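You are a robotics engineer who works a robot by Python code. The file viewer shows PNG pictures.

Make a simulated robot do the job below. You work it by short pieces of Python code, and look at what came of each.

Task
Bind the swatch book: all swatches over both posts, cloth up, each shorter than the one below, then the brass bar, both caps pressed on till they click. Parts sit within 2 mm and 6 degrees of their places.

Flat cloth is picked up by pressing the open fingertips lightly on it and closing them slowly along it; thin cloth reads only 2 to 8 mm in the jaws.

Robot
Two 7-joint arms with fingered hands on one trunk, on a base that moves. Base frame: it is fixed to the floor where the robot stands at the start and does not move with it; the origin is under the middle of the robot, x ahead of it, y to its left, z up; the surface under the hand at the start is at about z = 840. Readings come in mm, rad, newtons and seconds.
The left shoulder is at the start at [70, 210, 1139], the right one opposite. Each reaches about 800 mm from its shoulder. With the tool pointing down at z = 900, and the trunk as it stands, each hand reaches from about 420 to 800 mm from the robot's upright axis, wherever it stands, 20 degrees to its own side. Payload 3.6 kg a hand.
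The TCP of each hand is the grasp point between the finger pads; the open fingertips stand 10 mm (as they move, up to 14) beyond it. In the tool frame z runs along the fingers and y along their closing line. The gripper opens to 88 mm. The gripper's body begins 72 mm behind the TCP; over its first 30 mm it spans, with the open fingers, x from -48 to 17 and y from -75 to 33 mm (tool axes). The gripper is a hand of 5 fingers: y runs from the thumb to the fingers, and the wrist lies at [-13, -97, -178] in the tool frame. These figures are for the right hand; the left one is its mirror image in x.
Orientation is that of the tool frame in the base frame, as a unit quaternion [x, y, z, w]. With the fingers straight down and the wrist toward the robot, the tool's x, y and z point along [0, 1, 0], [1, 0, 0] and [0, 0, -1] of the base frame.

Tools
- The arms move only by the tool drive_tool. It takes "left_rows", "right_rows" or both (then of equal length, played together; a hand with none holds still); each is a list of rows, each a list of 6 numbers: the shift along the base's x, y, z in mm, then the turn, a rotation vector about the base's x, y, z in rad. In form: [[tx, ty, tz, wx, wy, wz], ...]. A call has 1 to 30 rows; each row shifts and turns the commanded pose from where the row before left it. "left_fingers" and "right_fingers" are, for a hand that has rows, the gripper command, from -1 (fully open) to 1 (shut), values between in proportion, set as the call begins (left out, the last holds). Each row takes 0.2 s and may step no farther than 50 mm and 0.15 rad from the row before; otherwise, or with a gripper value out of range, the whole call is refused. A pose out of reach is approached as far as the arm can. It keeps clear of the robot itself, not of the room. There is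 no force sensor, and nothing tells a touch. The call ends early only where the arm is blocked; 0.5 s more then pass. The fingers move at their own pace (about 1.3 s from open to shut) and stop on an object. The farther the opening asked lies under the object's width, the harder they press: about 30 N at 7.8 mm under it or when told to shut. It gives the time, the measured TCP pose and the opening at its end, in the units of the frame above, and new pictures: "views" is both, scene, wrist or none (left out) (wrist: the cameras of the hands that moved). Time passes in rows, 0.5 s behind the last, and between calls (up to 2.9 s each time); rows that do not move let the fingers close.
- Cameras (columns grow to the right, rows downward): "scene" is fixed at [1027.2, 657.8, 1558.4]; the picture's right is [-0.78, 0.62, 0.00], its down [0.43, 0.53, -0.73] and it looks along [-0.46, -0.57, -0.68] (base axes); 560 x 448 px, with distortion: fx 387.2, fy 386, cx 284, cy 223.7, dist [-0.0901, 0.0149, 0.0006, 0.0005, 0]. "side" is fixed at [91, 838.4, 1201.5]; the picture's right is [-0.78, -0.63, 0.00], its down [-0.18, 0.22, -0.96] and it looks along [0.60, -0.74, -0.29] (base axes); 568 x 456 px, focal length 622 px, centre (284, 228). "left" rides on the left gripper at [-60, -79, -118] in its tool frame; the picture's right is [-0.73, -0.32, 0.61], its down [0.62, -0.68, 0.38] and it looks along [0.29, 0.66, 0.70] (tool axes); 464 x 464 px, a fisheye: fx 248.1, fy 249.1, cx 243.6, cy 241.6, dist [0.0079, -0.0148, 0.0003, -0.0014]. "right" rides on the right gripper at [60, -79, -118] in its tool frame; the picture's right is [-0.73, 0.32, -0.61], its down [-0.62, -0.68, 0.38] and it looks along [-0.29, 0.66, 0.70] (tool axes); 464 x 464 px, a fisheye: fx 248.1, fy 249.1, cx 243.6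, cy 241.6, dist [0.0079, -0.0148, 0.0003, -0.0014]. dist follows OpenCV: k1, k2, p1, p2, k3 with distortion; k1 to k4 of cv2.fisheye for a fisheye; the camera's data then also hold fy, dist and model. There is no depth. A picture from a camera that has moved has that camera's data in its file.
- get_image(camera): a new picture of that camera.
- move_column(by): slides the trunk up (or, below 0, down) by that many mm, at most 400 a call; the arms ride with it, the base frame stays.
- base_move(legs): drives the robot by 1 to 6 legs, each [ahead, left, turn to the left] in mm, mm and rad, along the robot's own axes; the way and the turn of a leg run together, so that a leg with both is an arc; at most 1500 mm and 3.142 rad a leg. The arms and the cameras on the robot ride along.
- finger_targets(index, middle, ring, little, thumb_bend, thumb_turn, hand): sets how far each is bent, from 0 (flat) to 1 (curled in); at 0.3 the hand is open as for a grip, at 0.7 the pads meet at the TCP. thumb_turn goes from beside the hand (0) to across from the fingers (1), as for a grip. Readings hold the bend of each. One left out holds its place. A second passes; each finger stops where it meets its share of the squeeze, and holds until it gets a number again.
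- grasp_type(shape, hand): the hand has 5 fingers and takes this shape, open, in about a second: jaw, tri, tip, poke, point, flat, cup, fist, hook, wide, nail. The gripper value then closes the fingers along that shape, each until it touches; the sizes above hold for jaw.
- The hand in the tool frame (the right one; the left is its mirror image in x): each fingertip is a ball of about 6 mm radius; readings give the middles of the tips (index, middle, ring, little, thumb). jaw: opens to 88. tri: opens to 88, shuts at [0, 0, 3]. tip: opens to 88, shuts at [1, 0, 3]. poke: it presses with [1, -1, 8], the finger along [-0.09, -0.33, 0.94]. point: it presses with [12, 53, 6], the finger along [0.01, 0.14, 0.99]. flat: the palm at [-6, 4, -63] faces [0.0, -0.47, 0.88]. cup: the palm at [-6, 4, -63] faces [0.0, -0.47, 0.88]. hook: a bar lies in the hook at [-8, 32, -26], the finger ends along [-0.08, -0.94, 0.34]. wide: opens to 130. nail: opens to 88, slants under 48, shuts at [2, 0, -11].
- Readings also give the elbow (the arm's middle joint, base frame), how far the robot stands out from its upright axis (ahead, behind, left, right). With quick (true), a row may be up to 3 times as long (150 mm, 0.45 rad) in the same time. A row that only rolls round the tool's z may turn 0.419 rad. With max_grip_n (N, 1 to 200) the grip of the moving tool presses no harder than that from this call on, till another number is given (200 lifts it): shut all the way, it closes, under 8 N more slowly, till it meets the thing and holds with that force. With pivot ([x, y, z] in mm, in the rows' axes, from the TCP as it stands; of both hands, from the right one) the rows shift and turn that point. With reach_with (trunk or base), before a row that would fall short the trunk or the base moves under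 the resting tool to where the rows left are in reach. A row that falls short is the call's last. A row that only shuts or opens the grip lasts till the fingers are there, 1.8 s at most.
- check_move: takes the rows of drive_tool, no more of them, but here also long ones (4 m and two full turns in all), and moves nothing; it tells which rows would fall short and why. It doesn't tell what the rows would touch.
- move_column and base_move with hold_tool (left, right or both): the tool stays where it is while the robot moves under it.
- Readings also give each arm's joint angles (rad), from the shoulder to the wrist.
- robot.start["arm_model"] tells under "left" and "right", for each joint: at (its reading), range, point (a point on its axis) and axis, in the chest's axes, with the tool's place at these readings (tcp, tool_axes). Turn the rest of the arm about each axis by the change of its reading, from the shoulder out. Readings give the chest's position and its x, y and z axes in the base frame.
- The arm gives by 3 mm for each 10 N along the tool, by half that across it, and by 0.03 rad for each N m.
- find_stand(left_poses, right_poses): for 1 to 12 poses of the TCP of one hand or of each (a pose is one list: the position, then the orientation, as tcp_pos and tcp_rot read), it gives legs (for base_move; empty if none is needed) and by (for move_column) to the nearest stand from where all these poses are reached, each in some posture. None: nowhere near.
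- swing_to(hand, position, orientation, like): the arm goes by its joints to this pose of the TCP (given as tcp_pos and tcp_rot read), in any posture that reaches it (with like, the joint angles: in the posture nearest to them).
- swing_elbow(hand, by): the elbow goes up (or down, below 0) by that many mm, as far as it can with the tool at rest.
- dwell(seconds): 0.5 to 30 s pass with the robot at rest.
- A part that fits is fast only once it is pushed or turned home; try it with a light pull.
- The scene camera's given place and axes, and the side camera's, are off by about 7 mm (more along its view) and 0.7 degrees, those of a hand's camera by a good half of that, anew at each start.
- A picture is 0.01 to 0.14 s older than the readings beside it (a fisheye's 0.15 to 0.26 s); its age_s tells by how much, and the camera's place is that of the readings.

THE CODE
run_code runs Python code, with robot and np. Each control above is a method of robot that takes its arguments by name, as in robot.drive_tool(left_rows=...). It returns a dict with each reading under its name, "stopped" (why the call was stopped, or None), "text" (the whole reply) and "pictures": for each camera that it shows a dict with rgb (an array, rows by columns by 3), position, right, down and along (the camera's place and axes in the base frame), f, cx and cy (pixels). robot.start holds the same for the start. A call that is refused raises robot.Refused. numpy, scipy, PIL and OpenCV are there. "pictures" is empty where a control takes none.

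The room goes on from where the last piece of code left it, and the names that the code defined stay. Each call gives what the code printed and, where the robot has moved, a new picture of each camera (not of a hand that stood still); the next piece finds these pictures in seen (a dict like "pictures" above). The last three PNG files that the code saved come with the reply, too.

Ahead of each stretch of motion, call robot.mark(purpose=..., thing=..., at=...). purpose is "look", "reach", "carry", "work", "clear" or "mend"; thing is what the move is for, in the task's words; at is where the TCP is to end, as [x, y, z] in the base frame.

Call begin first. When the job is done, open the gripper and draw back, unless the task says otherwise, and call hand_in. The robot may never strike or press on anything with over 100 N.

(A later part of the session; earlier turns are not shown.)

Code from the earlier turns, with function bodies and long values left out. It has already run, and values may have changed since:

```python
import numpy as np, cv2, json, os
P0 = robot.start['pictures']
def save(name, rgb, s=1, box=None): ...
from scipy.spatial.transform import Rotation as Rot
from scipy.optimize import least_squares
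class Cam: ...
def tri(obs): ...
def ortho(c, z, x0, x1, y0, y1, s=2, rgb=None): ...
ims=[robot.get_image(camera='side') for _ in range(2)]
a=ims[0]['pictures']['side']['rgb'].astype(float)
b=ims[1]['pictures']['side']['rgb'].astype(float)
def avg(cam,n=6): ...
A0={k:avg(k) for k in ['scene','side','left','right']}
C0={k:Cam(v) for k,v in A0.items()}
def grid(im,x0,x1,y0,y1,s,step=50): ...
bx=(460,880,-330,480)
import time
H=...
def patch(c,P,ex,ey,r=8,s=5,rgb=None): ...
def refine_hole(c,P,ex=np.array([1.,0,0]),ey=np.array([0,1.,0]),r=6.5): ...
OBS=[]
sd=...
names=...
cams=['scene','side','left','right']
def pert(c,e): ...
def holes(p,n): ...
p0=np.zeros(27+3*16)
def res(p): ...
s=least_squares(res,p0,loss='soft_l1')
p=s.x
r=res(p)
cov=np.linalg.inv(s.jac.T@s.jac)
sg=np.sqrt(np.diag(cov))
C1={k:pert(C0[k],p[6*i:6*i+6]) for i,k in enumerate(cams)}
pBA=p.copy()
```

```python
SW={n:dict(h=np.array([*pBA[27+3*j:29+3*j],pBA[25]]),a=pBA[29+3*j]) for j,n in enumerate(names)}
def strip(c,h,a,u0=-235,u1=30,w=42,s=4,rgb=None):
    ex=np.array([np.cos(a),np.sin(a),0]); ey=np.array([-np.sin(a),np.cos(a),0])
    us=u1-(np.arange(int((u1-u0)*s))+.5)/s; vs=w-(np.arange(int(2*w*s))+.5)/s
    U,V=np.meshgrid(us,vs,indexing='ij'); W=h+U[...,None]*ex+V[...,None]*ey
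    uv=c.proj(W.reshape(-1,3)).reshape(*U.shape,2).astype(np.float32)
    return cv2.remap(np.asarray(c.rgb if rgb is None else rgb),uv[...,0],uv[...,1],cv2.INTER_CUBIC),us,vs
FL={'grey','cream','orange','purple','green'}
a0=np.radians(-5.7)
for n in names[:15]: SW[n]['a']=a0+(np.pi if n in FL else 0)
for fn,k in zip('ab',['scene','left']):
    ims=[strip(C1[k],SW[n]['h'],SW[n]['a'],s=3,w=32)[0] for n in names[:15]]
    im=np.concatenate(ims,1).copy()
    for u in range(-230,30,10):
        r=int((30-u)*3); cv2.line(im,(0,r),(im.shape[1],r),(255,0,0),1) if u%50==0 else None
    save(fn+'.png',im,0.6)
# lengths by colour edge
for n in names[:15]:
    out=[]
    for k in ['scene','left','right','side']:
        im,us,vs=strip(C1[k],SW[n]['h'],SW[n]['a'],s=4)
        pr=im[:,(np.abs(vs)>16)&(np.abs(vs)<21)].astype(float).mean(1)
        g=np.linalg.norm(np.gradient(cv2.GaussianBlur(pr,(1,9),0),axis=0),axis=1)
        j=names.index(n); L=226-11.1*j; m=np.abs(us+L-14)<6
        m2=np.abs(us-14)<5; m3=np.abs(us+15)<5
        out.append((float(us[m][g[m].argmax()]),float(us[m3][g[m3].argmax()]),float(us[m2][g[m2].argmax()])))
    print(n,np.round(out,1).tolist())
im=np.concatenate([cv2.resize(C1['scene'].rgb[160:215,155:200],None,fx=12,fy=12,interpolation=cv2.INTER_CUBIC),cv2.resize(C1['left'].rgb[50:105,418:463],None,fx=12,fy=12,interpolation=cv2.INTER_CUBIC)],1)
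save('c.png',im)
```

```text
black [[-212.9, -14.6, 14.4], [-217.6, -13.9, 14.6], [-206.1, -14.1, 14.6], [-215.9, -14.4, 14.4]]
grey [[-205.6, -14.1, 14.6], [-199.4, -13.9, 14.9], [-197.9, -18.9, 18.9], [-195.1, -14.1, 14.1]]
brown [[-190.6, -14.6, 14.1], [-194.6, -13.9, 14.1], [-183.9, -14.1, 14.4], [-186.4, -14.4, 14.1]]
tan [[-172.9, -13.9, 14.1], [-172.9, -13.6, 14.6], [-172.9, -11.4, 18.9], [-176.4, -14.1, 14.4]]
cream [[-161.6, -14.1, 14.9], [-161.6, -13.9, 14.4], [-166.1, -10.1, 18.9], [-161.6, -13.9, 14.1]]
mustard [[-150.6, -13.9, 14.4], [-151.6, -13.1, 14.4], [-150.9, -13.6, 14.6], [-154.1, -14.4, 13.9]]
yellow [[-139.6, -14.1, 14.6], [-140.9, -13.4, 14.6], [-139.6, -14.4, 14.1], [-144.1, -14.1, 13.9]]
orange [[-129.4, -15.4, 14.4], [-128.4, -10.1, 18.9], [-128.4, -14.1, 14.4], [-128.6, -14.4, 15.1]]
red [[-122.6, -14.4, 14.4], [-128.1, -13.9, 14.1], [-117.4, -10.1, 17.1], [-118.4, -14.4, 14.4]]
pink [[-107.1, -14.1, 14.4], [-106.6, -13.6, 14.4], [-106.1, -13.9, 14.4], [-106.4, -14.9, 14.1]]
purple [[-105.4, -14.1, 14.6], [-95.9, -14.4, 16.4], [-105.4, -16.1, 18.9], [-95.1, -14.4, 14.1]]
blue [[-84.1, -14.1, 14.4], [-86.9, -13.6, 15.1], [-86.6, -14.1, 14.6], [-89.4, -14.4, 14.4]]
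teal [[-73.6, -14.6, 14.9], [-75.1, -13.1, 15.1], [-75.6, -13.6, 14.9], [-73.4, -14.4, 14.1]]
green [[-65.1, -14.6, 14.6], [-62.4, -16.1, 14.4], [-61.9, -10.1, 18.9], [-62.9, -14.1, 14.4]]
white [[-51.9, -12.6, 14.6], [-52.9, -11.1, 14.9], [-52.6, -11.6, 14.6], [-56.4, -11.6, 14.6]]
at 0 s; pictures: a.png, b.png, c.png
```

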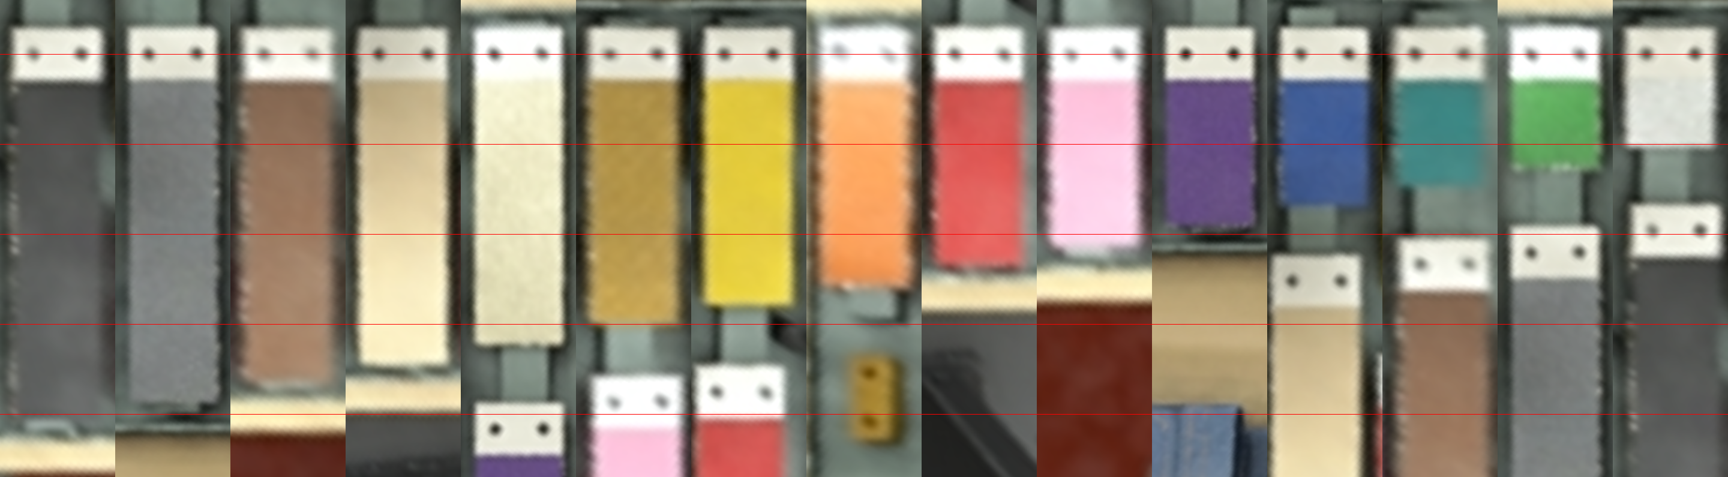

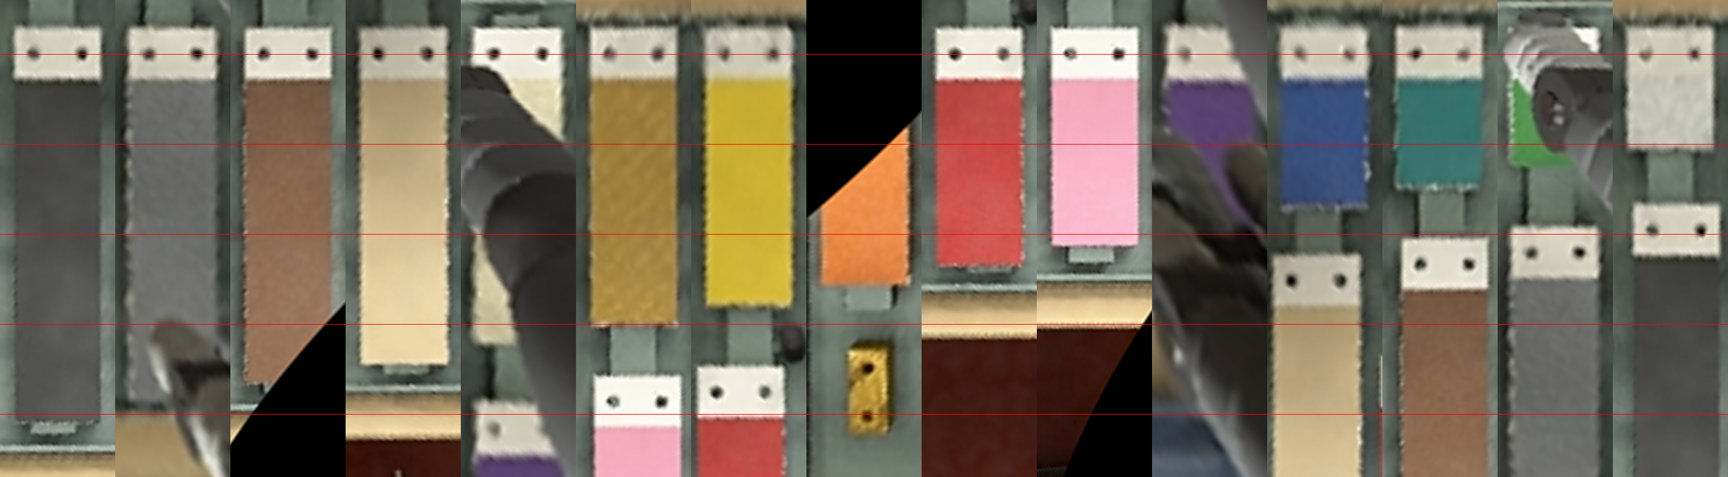

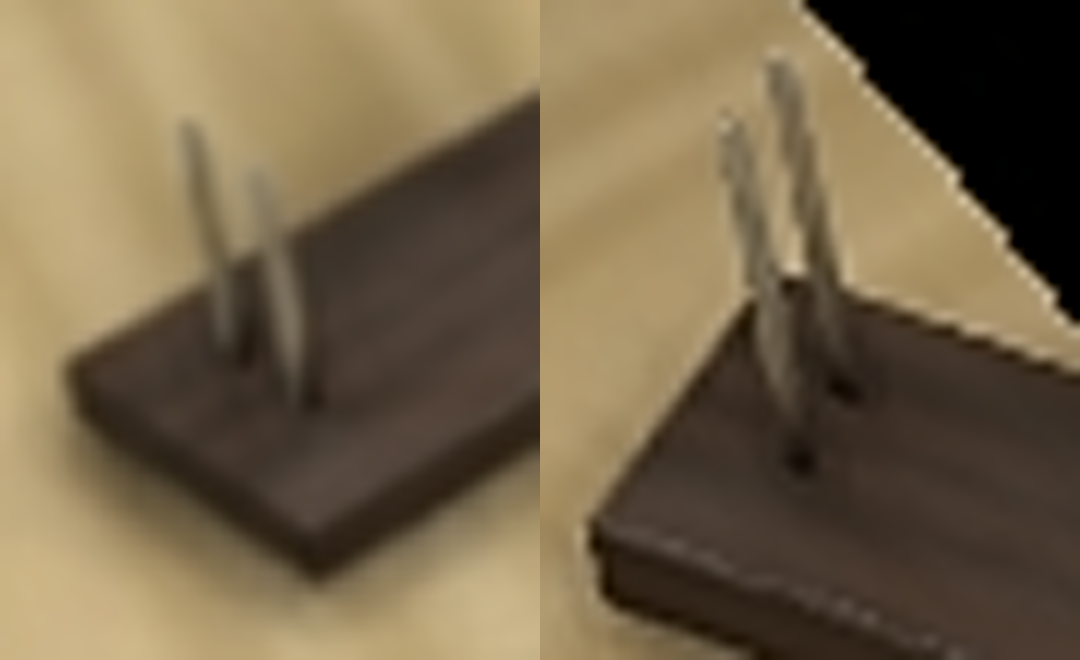

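```python
def px(u,v,s,ox,oy): return np.array([ox+(u+.5)/s-.5,oy+(v+.5)/s-.5])
sS=lambda u,v:(C1['side'],px(u,v,8,280,170)); sR=lambda u,v:(C1['right'],px(u,v,6,80,120))
sC=lambda u,v:(C1['scene'],px(u,v,12,155,160)); sL=lambda u,v:(C1['left'],px(u-540,v,12,418,50))
pts=dict(Ltop=[sS(724,108),sR(899,408),sC(255,155),sL(728,115)],Lbase=[sS(716,388),sR(752,550),sC(303,405),sL(798,462)],
Rtop=[sS(764,86),sR(992,467),sC(186,120),sL(778,52)],Rbase=[sS(756,362),sR(836,602),sC(228,352),sL(845,390)],
bFL=[sS(555,412),sR(677,417),sC(320,545),sL(590,522)],bFR=[sS(703,320),sR(946,596),sC(72,365),sL(790,275)],
bFLb=[sS(555,480),sC(318,582),sL(603,595)],
cap1=[sS(192,520),sR(429,143),(C1['scene'],px(165,365,4,150,140)),(C1['left'],px(765,274,4,190,50))],
cap2=[(C1['side'],px(622,296,2.5,20,170)),(C1['scene'],px(552,495,4,150,140)),(C1['left'],px(537,769,4,190,50))],
trayFR=[sS(200,466),sR(587,187),(C1['scene'],px(93,355,4,150,140)),(C1['left'],px(778,211,4,190,50))],
trayNL=[(C1['side'],px(434,590,2.5,20,170)),(C1['scene'],px(1058,684,4,150,140)),(C1['left'],px(160,1366,4,190,50))],
bNL=[(C1['side'],px(1173,180,2.5,20,170)),(C1['scene'],px(388,93,4,150,140)),(C1['right'],np.array([125.5,349]))],
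bNR=[(C1['side'],px(1195,147,2.5,20,170)),(C1['scene'],px(305,50,4,150,140)),(C1['right'],np.array([197,374]))])
PT={}
for n,o in pts.items():
    PT[n]=tri(o); print(n,PT[n],[np.round(c.proj(PT[n])-uv,1).tolist() for c,uv in o])
print('trayNL bottom', C1['side'].atz(px(434,615,2.5,20,170),845),C1['side'].atz(px(434,615,2.5,20,170),840))
for uv in [(430,345),(470,390),(550,430),(405,385),(465,400)]: print(uv,C1['side'].atz(np.array(uv),300),C1['side'].atz(np.array(uv),250))
save('a.png', C1['side'].rgb, 8, (130,310,290,430))
save('b.png', C1['side'].rgb, 8, (230,240,400,360))
save('c.png', C1['right'].rgb, 2.5)
```

```text
Ltop [ 720.575 -202.518  937.064] [[0.1, -0.4], [-0.1, 0.1], [0.1, 0.5], [0.1, -0.3]]
Lbase [ 721.75  -203.824  864.525] [[-0.5, -0.1], [0.0, 0.3], [0.2, 0.0], [0.1, -0.1]]
Rtop [ 725.853 -229.005  936.796] [[-0.2, -0.1], [-0.9, 0.5], [-0.1, -0.1], [-0.2, -0.4]]
Rbase [ 727.066 -231.474  864.788] [[-0.5, -0.3], [0.1, 0.4], [0.4, 0.5], [0.3, -0.5]]
bFL [ 742.358 -163.05   862.417] [[-0.3, 0.5], [-1.1, -0.1], [-0.9, -1.1], [0.2, 0.7]]
bFR [ 757.968 -258.256  863.541] [[0.1, 0.4], [-0.4, 0.4], [-0.1, -0.5], [-0.6, -0.2]]
bFLb [ 742.736 -164.201  846.184] [[-0.4, -0.3], [-0.1, 0.0], [0.5, 0.3]]
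cap1 [769.851 -53.42  856.091] [[0.2, 0.2], [-0.0, -0.4], [-0.1, 0.1], [0.2, -0.1]]
cap2 [643.559 194.411 859.247] [[0.5, 0.4], [0.4, 0.2], [-0.3, -0.9]]
trayFR [801.153 -96.265 853.652] [[-0.2, 0.1], [-0.1, 0.4], [-0.1, -0.4], [-0.3, 0.1]]
trayNL [512.199 466.318 852.333] [[-0.7, 0.5], [-0.7, -0.3], [-0.3, 0.6]]
bNL [ 480.273 -213.564  861.607] [[-1.2, 0.1], [0.2, -0.1], [0.3, 1.3]]
bNR [ 499.097 -308.86   861.032] [[-0.3, -0.3], [-0.0, 0.1], [-0.2, 0.6]]
trayNL bottom [507.862 469.78  845.   ] [513.608 464.726 840.   ]
(430, 345) [ 846.835 -807.434  300.   ] [ 888.397 -898.159  250.   ]
(470, 390) [ 643.935 -637.326  300.   ] [ 674.271 -718.638  250.   ]
(550, 430) [ 419.414 -587.436  300.   ] [ 437.327 -665.989  250.   ]
(405, 385) [ 792.562 -548.83   300.   ] [ 831.121 -625.246  250.   ]
(465, 400) [ 634.043 -582.193  300.   ] [ 663.832 -660.455  250.   ]
at 0 s; pictures: a.png, b.png, c.png
```

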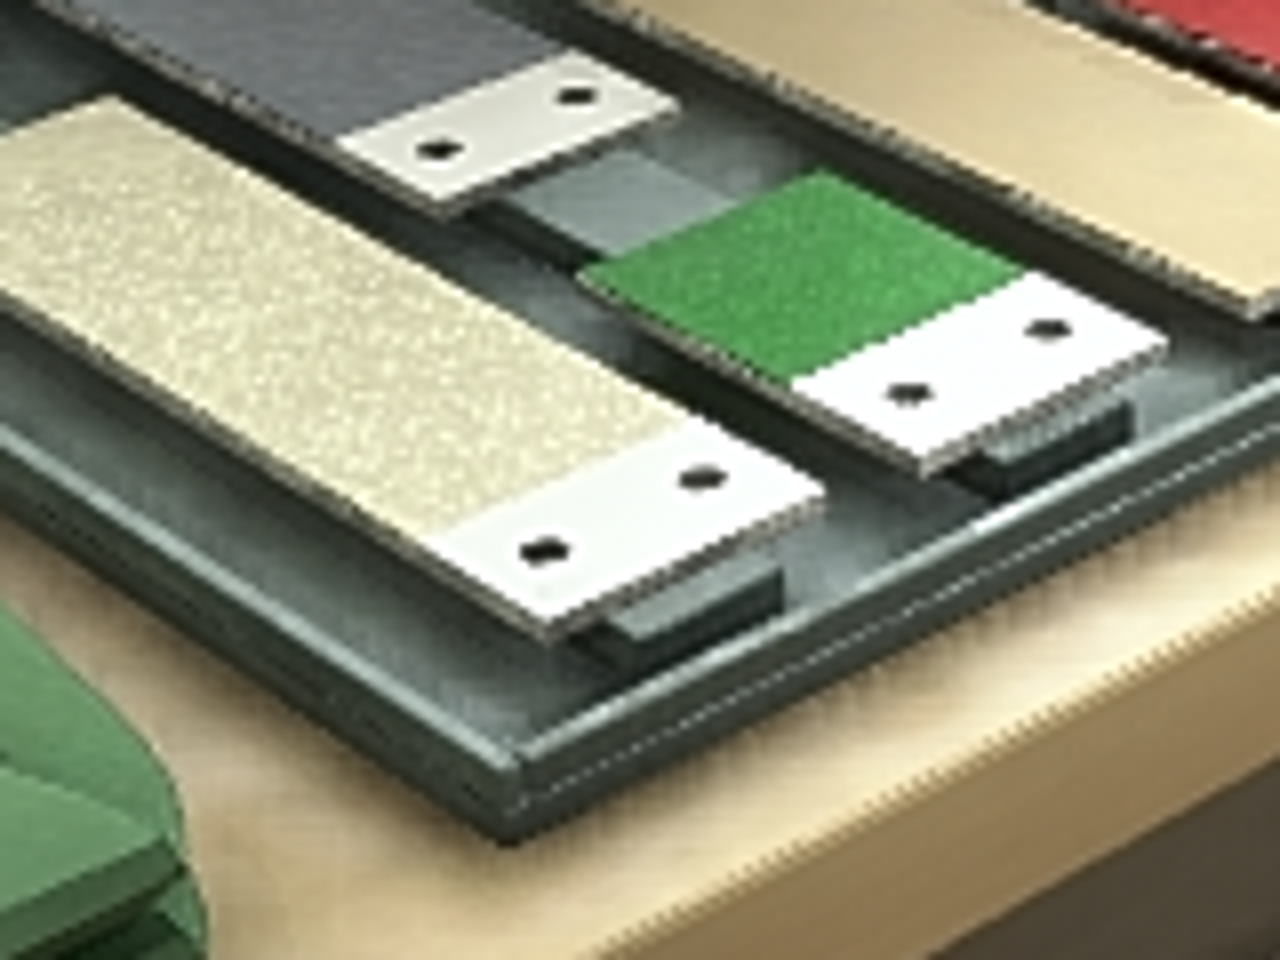

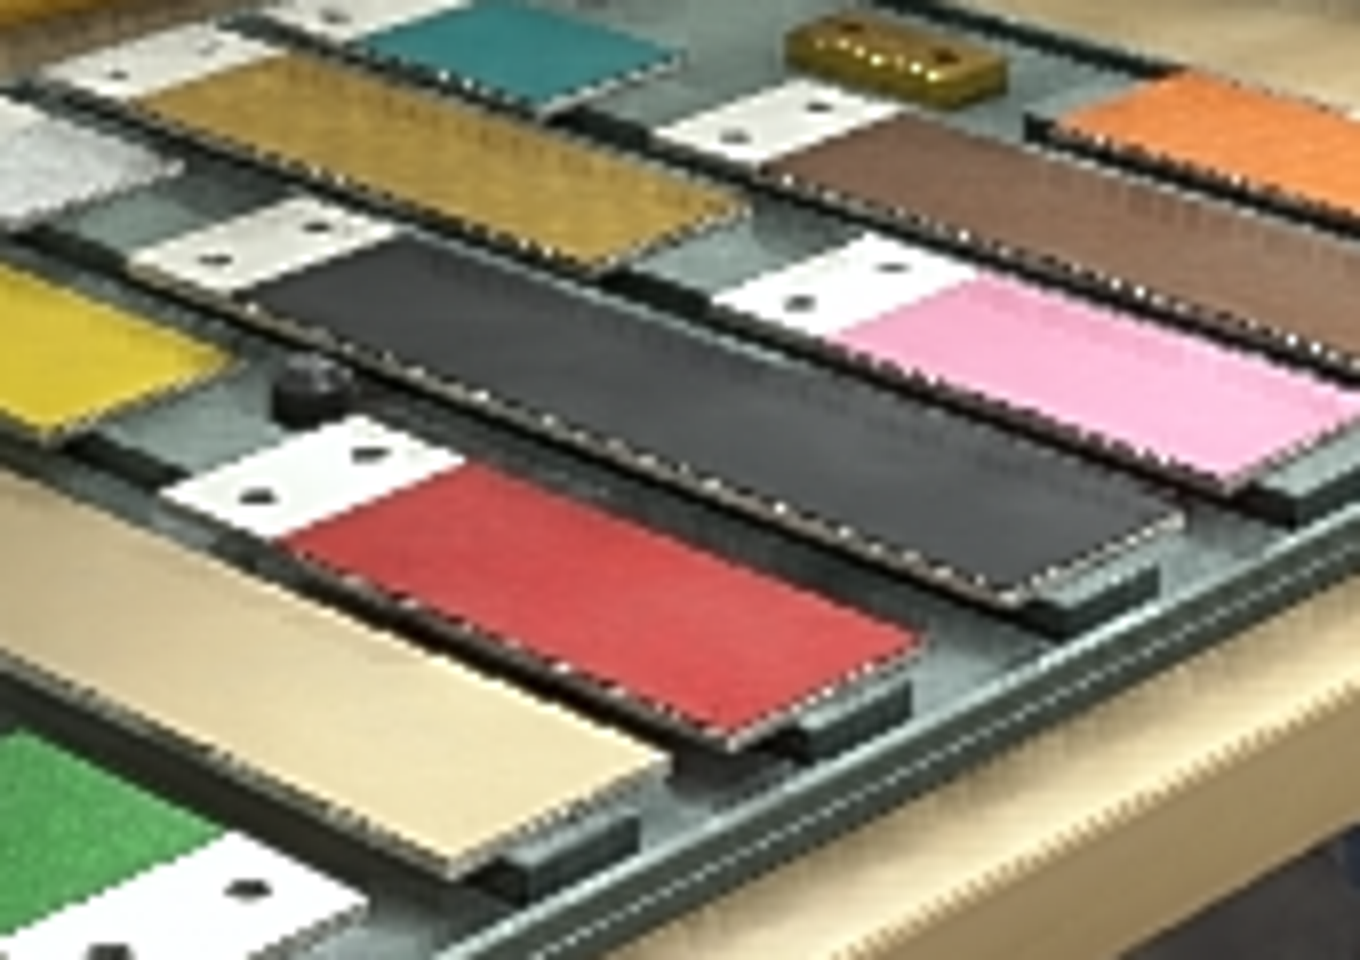

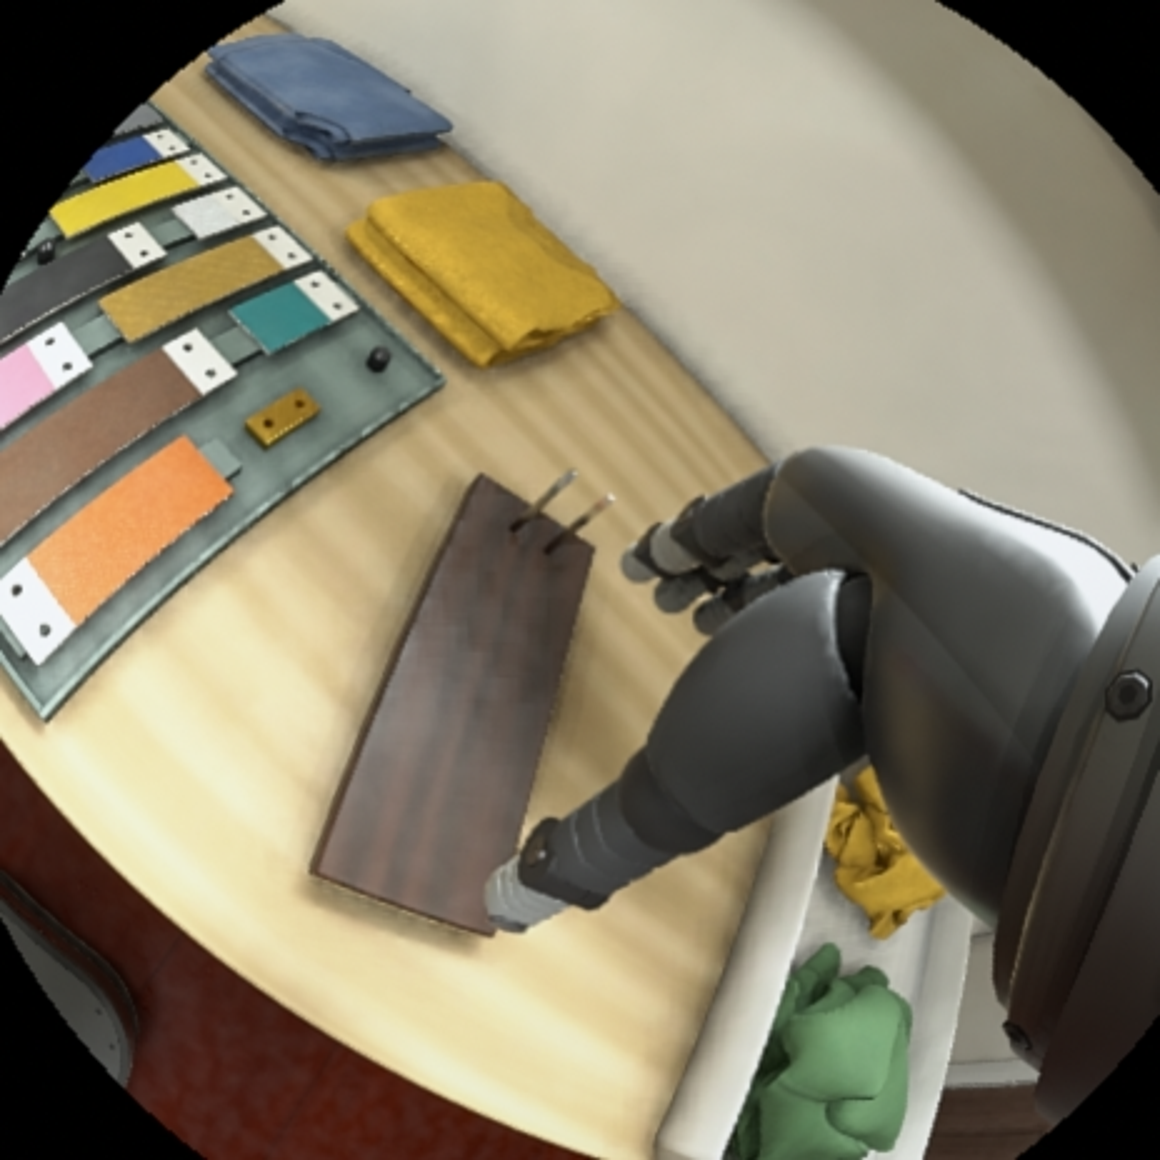

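```python
AM=robot.start['arm_model']
def rodr(ax,t):
    K=np.array([[0,-ax[2],ax[1]],[ax[2],0,-ax[0]],[-ax[1],ax[0],0]]); return np.eye(3)+np.sin(t)*K+(1-np.cos(t))*K@K
class Arm:
    def __init__(s,m):
        s.q0=np.array(m['at']); s.rg=np.array(m['range']); s.pt=np.array(m['point']); s.ax=np.array(m['axis']); s.ax/=np.linalg.norm(s.ax,axis=1,keepdims=True)
        s.tcp=np.array(m['tcp']); U,_,V=np.linalg.svd(np.array(m['tool_axes']).T); s.Rt=U@V
    def fk(s,q,full=False):
        R=np.eye(3); t=np.zeros(3); ps=[];ax=[]
        for i in range(7):
            ps.append(R@s.pt[i]+t); ax.append(R@s.ax[i])
            Ri=rodr(s.ax[i],q[i]-s.q0[i]); t=t+R@(s.pt[i]-Ri@s.pt[i]); R=R@Ri
        P=R@s.tcp+t; Rt=R@s.Rt
        return (P,Rt,np.array(ps),np.array(ax)) if full else (P,Rt)
    def ik(s,P,R,q,it=60,mg=0.03):
        q=q.copy(); lo=s.rg[:,0]+mg; hi=s.rg[:,1]-mg
        for _ in range(it):
            p,r,ps,ax=s.fk(q,True)
            e=np.r_[(P-p)/300,Rot.from_matrix(R@r.T).as_rotvec()]
            if np.abs(e).max()<2e-4: return q,True
            J=np.vstack([np.cross(ax,p-ps).T/300,ax.T])
            free=np.ones(7,bool)
            for _2 in range(3):
                Jf=J*free; dq=Jf.T@np.linalg.solve(Jf@Jf.T+2e-4*np.eye(6),e)
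                bad=((q<=lo+1e-6)&(dq<0))|((q>=hi-1e-6)&(dq>0))
                if not bad.any(): break
                free&=~bad
            m=np.abs(dq).max()
            if m>0.3: dq*=0.3/m
            q=np.clip(q+dq,lo,hi)
        return q,False
ARM={k:Arm(AM[k]) for k in ['left','right']}
R0=np.array([[0,1,0],[1,0,0],[0,0,-1.]]).T
def Rz(a): return rodr(np.array([0,0,1.]),a)
def toolR(yawdeg): return Rz(np.radians(yawdeg))@R0
def tochest(P,R,st):
    x,y,h,dz=st; M=Rz(np.radians(h)); return M.T@(np.array(P)-np.array([x+3,y,1139.7+dz])),M.T@R
A=ARM['right']; print(A.pt[5]-A.pt[1], np.linalg.norm(A.pt[3]-A.pt[1]),np.linalg.norm(A.pt[5]-A.pt[3]), A.Rt.T@(A.pt[5]-A.tcp), A.Rt.T@A.ax[6])
# yaw range reachable by turning continuously, as a function of place and column height
def yawrange(hand,P,st):
    A=ARM[hand]; q,ok=A.ik(*tochest(P,toolR(st[2]+(30 if hand=='right' else -30)),st),A.q0,100)
    if not ok: return None
    out=[]
    for sg in (-1,1):
        qq=q.copy(); y=st[2]+(30 if hand=='right' else -30)
        while abs(y)<260:
            q2,ok=A.ik(*tochest(P,toolR(y+sg*5),st),qq,25)
            if not ok: break
            qq=q2; y+=sg*5
        out.append(y)
    return out
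for dz in (0,100,200):
    print('dz',dz)
    for x in (350,450,520,590):
        print(x,[yawrange('right',[x,y,865],(0,0,0,dz)) for y in (100,0,-100,-200,-300,-400,-500)])
```

```text
[358.7 -26.8  87.6] 308.1371772441618 292.6875637945692 [ -12.592  -96.817 -177.829] [-0.     0.602  0.799]
dz 0
350 [[-25, 90], [-260, 90], None, None, [20, 100], [-260, 105], [-25, 110]]
450 [[-40, 75], [-100, 70], [-120, 60], [-110, 50], [-65, 30], [10, 100], [-20, 80]]
520 [[-40, 65], [-80, 60], [-90, 50], [-95, 40], None, None, None]
590 [[-35, 50], [-65, 50], [-80, 40], [-90, 35], None, None, None]
dz 100
350 [[-15, 110], None, None, [20, 60], [-5, 40], [-5, 100], [-55, 75]]
450 [[-40, 75], [-100, 75], [-260, 65], [-260, 55], [-260, 35], None, None]
520 [[-40, 65], [-80, 60], [-100, 55], [-115, 45], [-120, 30], None, None]
590 [[-30, 50], [-65, 50], [-85, 40], [-100, 35], None, None, None]
dz 200
350 [[-20, 35], None, None, [25, 75], [5, 60], [-15, 45], None]
450 [[-40, 80], None, [30, 80], [15, 70], [0, 55], [-15, 50], [-155, 65]]
520 [[-35, 60], [-75, 70], [-100, 70], [-120, 65], [-130, 55], [-130, 55], [-115, 35]]
590 [[0, 40], [-45, 40], [-70, 40], [-90, 30], None, [-90, 35], None]
at 0 s; pictures: none, as the robot has not moved
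```

```python
def pose(r,h): return np.array(r[h+'_tcp_pos'],float),Rot.from_quat(r[h+'_tcp_rot']).as_matrix()
P,R=pose(robot.start,'right')
im=cv2.resize(C1['right'].rgb,None,fx=2.5,fy=2.5,interpolation=cv2.INTER_CUBIC)
def dot(im,c,W,s,col=(255,0,0),r=3,o=(0,0)):
    uv=(c.proj(W)-np.array(o)+.5)*s-.5; cv2.circle(im,(int(round(uv[0])),int(round(uv[1]))),r,col,1,cv2.LINE_AA); return uv
for x in range(-120,121,20):
    for y in (-13.5,13.5):
        uv=dot(im,C1['right'],P+R@np.array([x,y,4]),2.5,(255,0,0) if x<0 else (0,0,255),4)
    cv2.putText(im,str(x),(int(uv[0])+5,int(uv[1])),0,0.4,(255,0,0))
for t in robot.start['right_fingertips']: dot(im,C1['right'],P+R@np.array(t),2.5,(0,255,0),5)
for t in [(0,-30,6),(5,30,6),(-9,30,6),(-23,30,4)]: dot(im,C1['right'],P+R@np.array(t),2.5,(255,0,255),22)
save('a.png',im)
def sub1(ax,u,v):
    u=u-ax*(u@ax); v=v-ax*(v@ax); return np.arctan2(ax@np.cross(u,v),u@v)
def euler3(a1,a2,a3,R):
    # R = rot(a1,t1) rot(a2,t2) rot(a3,t3)
    v=R@a3; d=a1@a2
    al=(d*(a2@a3)-a1@v)/(d*d-1); be=(d*(a1@v)-a2@a3)/(d*d-1); cr=np.cross(a1,a2)
    g2=(1-al*al-be*be-2*al*be*d)/(cr@cr)
    if g2<0: return []
    out=[]
    for sg in (1,-1):
        c=al*a1+be*a2+sg*np.sqrt(g2)*cr
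        t2=sub1(a2,a3,c); t1=sub1(a1,c,v)
        M=rodr(a2,-t2)@rodr(a1,-t1)@R; u=np.cross(a3,[0.3,0.5,0.81]); t3=sub1(a3,u,M@u)
        out.append(np.array([t1,t2,t3]))
    return out
wrap=lambda a:(a+np.pi)%(2*np.pi)-np.pi
def allik(hand,P,R,nsw=24):
    A=ARM[hand]; S=A.pt[1]; W0=A.pt[5]; E0=A.pt[3]
    W=P+R@(A.Rt.T@(W0-A.tcp)); d=np.linalg.norm(W-S)
    if not hasattr(A,'tab'):
        qs=np.linspace(A.rg[3,0],A.rg[3,1],200); ds=np.array([np.linalg.norm(E0+rodr(A.ax[3],q-A.q0[3])@(W0-E0)-S) for q in qs]); i=ds.argmax(); A.tab=(ds[i:][::-1],qs[i:][::-1])
    if d>A.tab[0][-1] or d<A.tab[0][0]: return []
    q4=np.interp(d,*A.tab); R4=rodr(A.ax[3],q4-A.q0[3]); w=E0+R4@(W0-E0)-S; w/=np.linalg.norm(w); n=(W-S)/d
    cr=np.cross(w,n); Ra=rodr(cr/np.linalg.norm(cr),np.arccos(np.clip(w@n,-1,1)))
    out=[]
    for sw in np.linspace(-np.pi,np.pi,nsw,endpoint=False):
        Rs=rodr(n,sw)@Ra
        for t in euler3(A.ax[0],A.ax[1],A.ax[2],Rs):
            q=wrap(A.q0[:3]+t)
            if (q<A.rg[:3,0]).any() or (q>A.rg[:3,1]).any(): continue
            for u in euler3(A.ax[4],A.ax[5],A.ax[6],(Rs@R4).T@R@A.Rt.T):
                qq=np.r_[q,q4,wrap(A.q0[4:]+u)]; mg=np.minimum(qq-A.rg[:,0],A.rg[:,1]-qq).min()
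                if mg>0: out.append((qq,mg,S+Rs@(E0-S),d))
    return out
for h in ['left','right']:
    A=ARM[h]; o=allik(h,A.tcp,A.Rt); print(h,len(o),A.tab[0][[0,-1]])
    for qq,mg,E,d in o: print(qq,round(mg,2),E.round(),np.abs(A.fk(qq)[0]-A.tcp).max().round(1))
```

```text
left 12 [240.545 600.883]
[ 1.864  1.072 -1.516  2.009  1.307 -1.412  0.955] 0.0 [231. 466.  52.] 0.0
[ 1.864  1.072 -1.516  2.009 -1.835  1.412 -2.187] 0.0 [231. 466.  52.] 0.2
[ 2.291  1.027 -2.036  2.009  1.427 -1.191  1.002] 0.22 [211. 459. 110.] 0.1
[ 2.291  1.027 -2.036  2.009 -1.714  1.191 -2.14 ] 0.22 [211. 459. 110.] 0.2
[-0.851  2.114  1.105  2.009  1.427 -1.191  1.002] 0.22 [211. 459. 110.] 0.2
[-0.851  2.114  1.105  2.009 -1.714  1.191 -2.14 ] 0.22 [211. 459. 110.] 0.1
[ 2.588  0.894 -2.43   2.009  1.551 -0.967  1.023] 0.14 [194. 437. 165.] 0.1
[ 2.588  0.894 -2.43   2.009 -1.591  0.967 -2.119] 0.14 [194. 437. 165.] 0.1
[-0.553  2.248  0.712  2.009  1.551 -0.967  1.023] 0.32 [194. 437. 165.] 0.2
[-0.553  2.248  0.712  2.009 -1.591  0.967 -2.119] 0.32 [194. 437. 165.] 0.1
[-0.384  2.43   0.441  2.009  1.694 -0.741  1.007] 0.14 [181. 401. 214.] 0.2
[-0.384  2.43   0.441  2.009 -1.448  0.741 -2.134] 0.14 [181. 401. 214.] 0.1
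right 12 [240.602 600.824]
[-0.538  2.407  0.527  2.009  1.521 -0.754  1.141] 0.16 [ 210. -405.  192.] 0.1
[-0.538  2.407  0.527  2.009 -1.62   0.754 -2.001] 0.16 [ 210. -405.  192.] 0.1
[ 2.407  0.904 -2.322  2.009  1.409 -0.978  1.11 ] 0.24 [ 220. -438.  141.] 0.1
[ 2.407  0.904 -2.322  2.009 -1.733  0.978 -2.032] 0.24 [ 220. -438.  141.] 0.1
[-0.735  2.237  0.82   2.009  1.409 -0.978  1.11 ] 0.33 [ 220. -438.  141.] 0.1
[-0.735  2.237  0.82   2.009 -1.733  0.978 -2.032] 0.33 [ 220. -438.  141.] 0.1
[ 2.084  1.017 -1.907  2.009  1.301 -1.199  1.055] 0.22 [ 232. -457.   83.] 0.1
[ 2.084  1.017 -1.907  2.009 -1.841  1.198 -2.086] 0.22 [ 232. -457.   83.] 0.0
[-1.058  2.125  1.235  2.009  1.301 -1.199  1.055] 0.09 [ 232. -457.   83.] 0.1
[-1.058  2.125  1.235  2.009 -1.841  1.198 -2.086] 0.09 [ 232. -457.   83.] 0.1
[ 1.667  1.035 -1.401  2.009  1.188 -1.412  0.981] 0.0 [ 247. -459.   23.] 0.0
[ 1.667  1.035 -1.401  2.009 -1.954  1.412 -2.161] 0.0 [ 247. -459.   23.] 0.0
at 0 s; pictures: a.png
```

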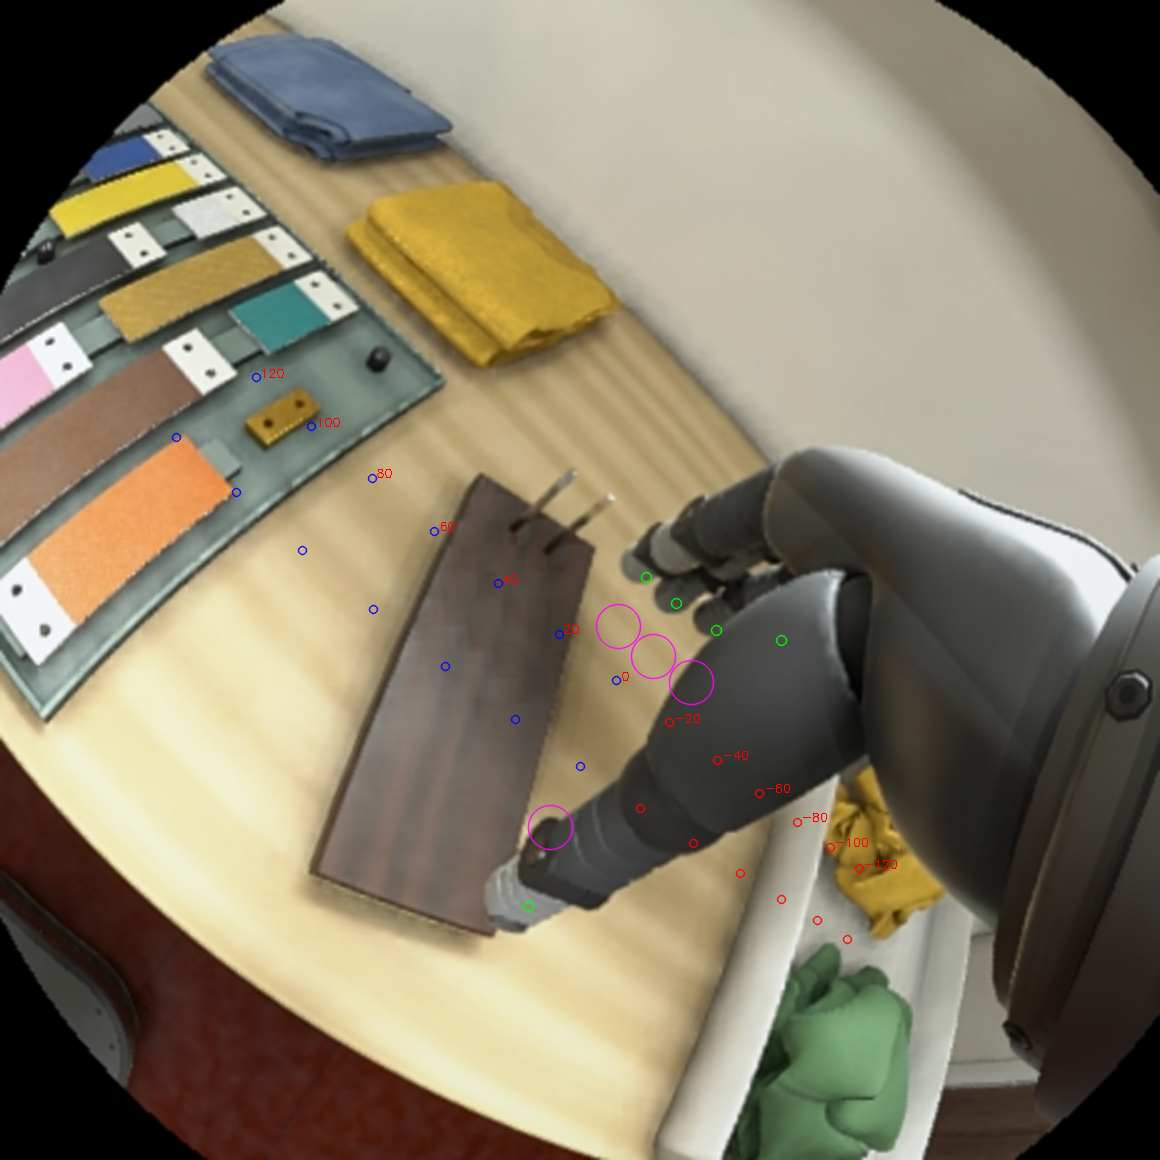

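```python
LEN={n:220-11*j for j,n in enumerate(names[:15])}
posts=np.array([[721.1,-203.2],[726.5,-230.1]]); pc=posts.mean(0); ab=np.radians(10.8)
def gdist(n): return min(75,LEN[n]-14.3-14)
def pickP(n,g): return SW[n]['h']-g*np.array([np.cos(SW[n]['a']),np.sin(SW[n]['a']),0])+[0,0,4]
def placeP(g,z): return np.array([pc[0]-g*np.cos(ab),pc[1]-g*np.sin(ab),z])
def marg(hand,P,yaw,st,nsw=16):
    o=allik(hand,*tochest(P,toolR(yaw),st),nsw)
    sg=1 if hand=='left' else -1
    o=[x for x in o if x[0][1]<1.57 and x[0][5]<0 and sg*x[2][1]>170]
    if not o: return -1,0
    b=max(o,key=lambda x:x[1]); return b[1],b[3]
import itertools
t0=time.time(); rs=[]
for st in itertools.product((140,200,250),(-120,-60,0,60),(-20,-6,10),(0,80,160)):
    m={}
    m['pl']=marg('left',placeP(38,945),-79,st); 
    if m['pl'][0]<0: continue
    m['pl2']=marg('left',placeP(75,870),-79,st); m['pl3']=marg('left',placeP(0,930),-79,st)
    for n in ['grey','cream','orange','purple','green']: m[n]=marg('left',pickP(n,gdist(n)),84.3,st)
    for n in ['brown','tan','red','pink','blue','teal','white']: m[n]=marg('left',pickP(n,gdist(n)),-95.7,st)
    sc=min(min(v[0],(590-v[1])/200) for k,v in m.items() if k!='orange')
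    rs.append((sc,st,m))
rs.sort(key=lambda x:-x[0]); print(time.time()-t0)
for sc,st,m in rs[:14]: print(round(sc,2),st,' '.join(f"{k}:{v[0]:.2f}/{v[1]:.0f}" for k,v in m.items()))
```

```text
13.166518926620483
0.17 (250, -120, -6, 80) pl:0.57/409 pl2:0.62/409 pl3:0.59/441 grey:0.21/425 cream:0.38/386 orange:0.04/341 purple:0.40/534 green:0.24/329 brown:0.32/326 tan:0.24/451 red:0.17/377 pink:0.20/293 blue:0.26/532 teal:0.65/441 white:0.37/500
0.16 (200, -60, -20, 160) pl:0.65/455 pl2:0.72/468 pl3:0.67/486 grey:0.27/456 cream:0.41/414 orange:0.02/409 purple:0.58/557 green:0.24/367 brown:0.53/376 tan:0.31/471 red:0.21/405 pink:0.38/341 blue:0.26/551 teal:0.76/481 white:0.46/528
0.12 (140, -60, -20, 0) pl:0.61/469 pl2:0.60/452 pl3:0.65/499 grey:0.37/444 cream:0.51/385 orange:-1.00/0 purple:0.58/559 green:0.31/327 brown:0.41/348 tan:0.12/450 red:0.19/371 pink:0.21/296 blue:0.13/548 teal:0.51/476 white:0.23/528
0.12 (250, -120, -20, 80) pl:0.45/357 pl2:0.47/361 pl3:0.58/389 grey:0.38/400 cream:0.53/377 orange:0.06/298 purple:0.61/508 green:0.29/318 brown:0.20/294 tan:0.12/443 red:0.24/371 pink:0.13/276 blue:0.13/513 teal:0.64/402 white:0.41/469
0.12 (250, -120, -6, 160) pl:0.64/435 pl2:0.70/449 pl3:0.66/468 grey:0.27/464 cream:0.32/429 orange:-1.00/0 purple:0.51/566 green:0.25/379 brown:0.53/376 tan:0.35/488 red:0.39/421 pink:0.41/348 blue:0.26/564 teal:0.70/479 white:0.39/533
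0.1 (140, 0, -20, 80) pl:0.67/512 pl2:0.68/508 pl3:0.68/541 grey:0.26/455 cream:0.36/386 orange:-1.00/0 purple:0.54/562 green:0.10/340 brown:0.55/382 tan:0.32/443 red:0.34/371 pink:0.31/322 blue:0.21/544 teal:0.63/502 white:0.38/538
0.09 (200, -60, -20, 80) pl:0.57/430 pl2:0.63/430 pl3:0.61/460 grey:0.35/416 cream:0.39/369 orange:0.05/364 purple:0.54/525 green:0.28/316 brown:0.33/327 tan:0.09/432 red:0.16/359 pink:0.17/285 blue:0.20/519 teal:0.70/443 white:0.43/494
0.09 (140, 0, -20, 0) pl:0.65/503 pl2:0.64/487 pl3:0.68/530 grey:0.20/430 cream:0.32/357 orange:-1.00/0 purple:0.47/542 green:0.20/305 brown:0.43/352 tan:0.09/417 red:0.15/340 pink:0.17/286 blue:0.15/524 teal:0.58/480 white:0.33/517
0.09 (250, -60, -20, 160) pl:0.62/418 pl2:0.68/437 pl3:0.66/448 grey:0.26/419 cream:0.39/386 orange:0.05/387 purple:0.52/517 green:0.21/340 brown:0.39/342 tan:0.20/442 red:0.09/379 pink:0.27/313 blue:0.33/514 teal:0.82/439 white:0.58/487
0.06 (200, -120, -6, 80) pl:0.60/452 pl2:0.64/447 pl3:0.64/484 grey:0.26/467 cream:0.37/420 orange:0.00/373 purple:0.55/577 green:0.22/364 brown:0.49/369 tan:0.19/484 red:0.11/408 pink:0.34/330 blue:0.11/572 teal:0.56/487 white:0.25/544
0.06 (250, -120, -20, 160) pl:0.58/387 pl2:0.66/406 pl3:0.68/419 grey:0.40/441 cream:0.48/421 orange:0.06/352 purple:0.64/541 green:0.38/369 brown:0.41/349 tan:0.06/480 red:0.07/416 pink:0.18/333 blue:0.29/546 teal:0.79/443 white:0.45/505
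0.06 (140, -60, -20, 80) pl:0.64/479 pl2:0.64/474 pl3:0.69/511 grey:0.36/468 cream:0.41/413 orange:-1.00/0 purple:0.57/578 green:0.34/359 brown:0.54/379 tan:0.24/474 red:0.20/400 pink:0.35/331 blue:0.17/568 teal:0.57/498 white:0.28/548
0.05 (200, -60, -6, 80) pl:0.58/482 pl2:0.61/479 pl3:0.57/512 grey:0.05/449 cream:0.23/389 orange:-1.00/0 purple:0.35/558 green:0.07/338 brown:0.49/367 tan:0.35/449 red:0.53/375 pink:0.28/315 blue:0.23/545 teal:0.64/486 white:0.36/530
0.05 (200, -120, -20, 160) pl:0.66/426 pl2:0.74/439 pl3:0.67/460 grey:0.45/477 cream:0.50/447 orange:0.04/377 purple:0.69/580 green:0.39/394 brown:0.56/383 tan:0.24/507 red:0.19/439 pink:0.25/360 blue:0.15/581 teal:0.67/484 white:0.33/545
at 0 s; pictures: none, as the robot has not moved
```

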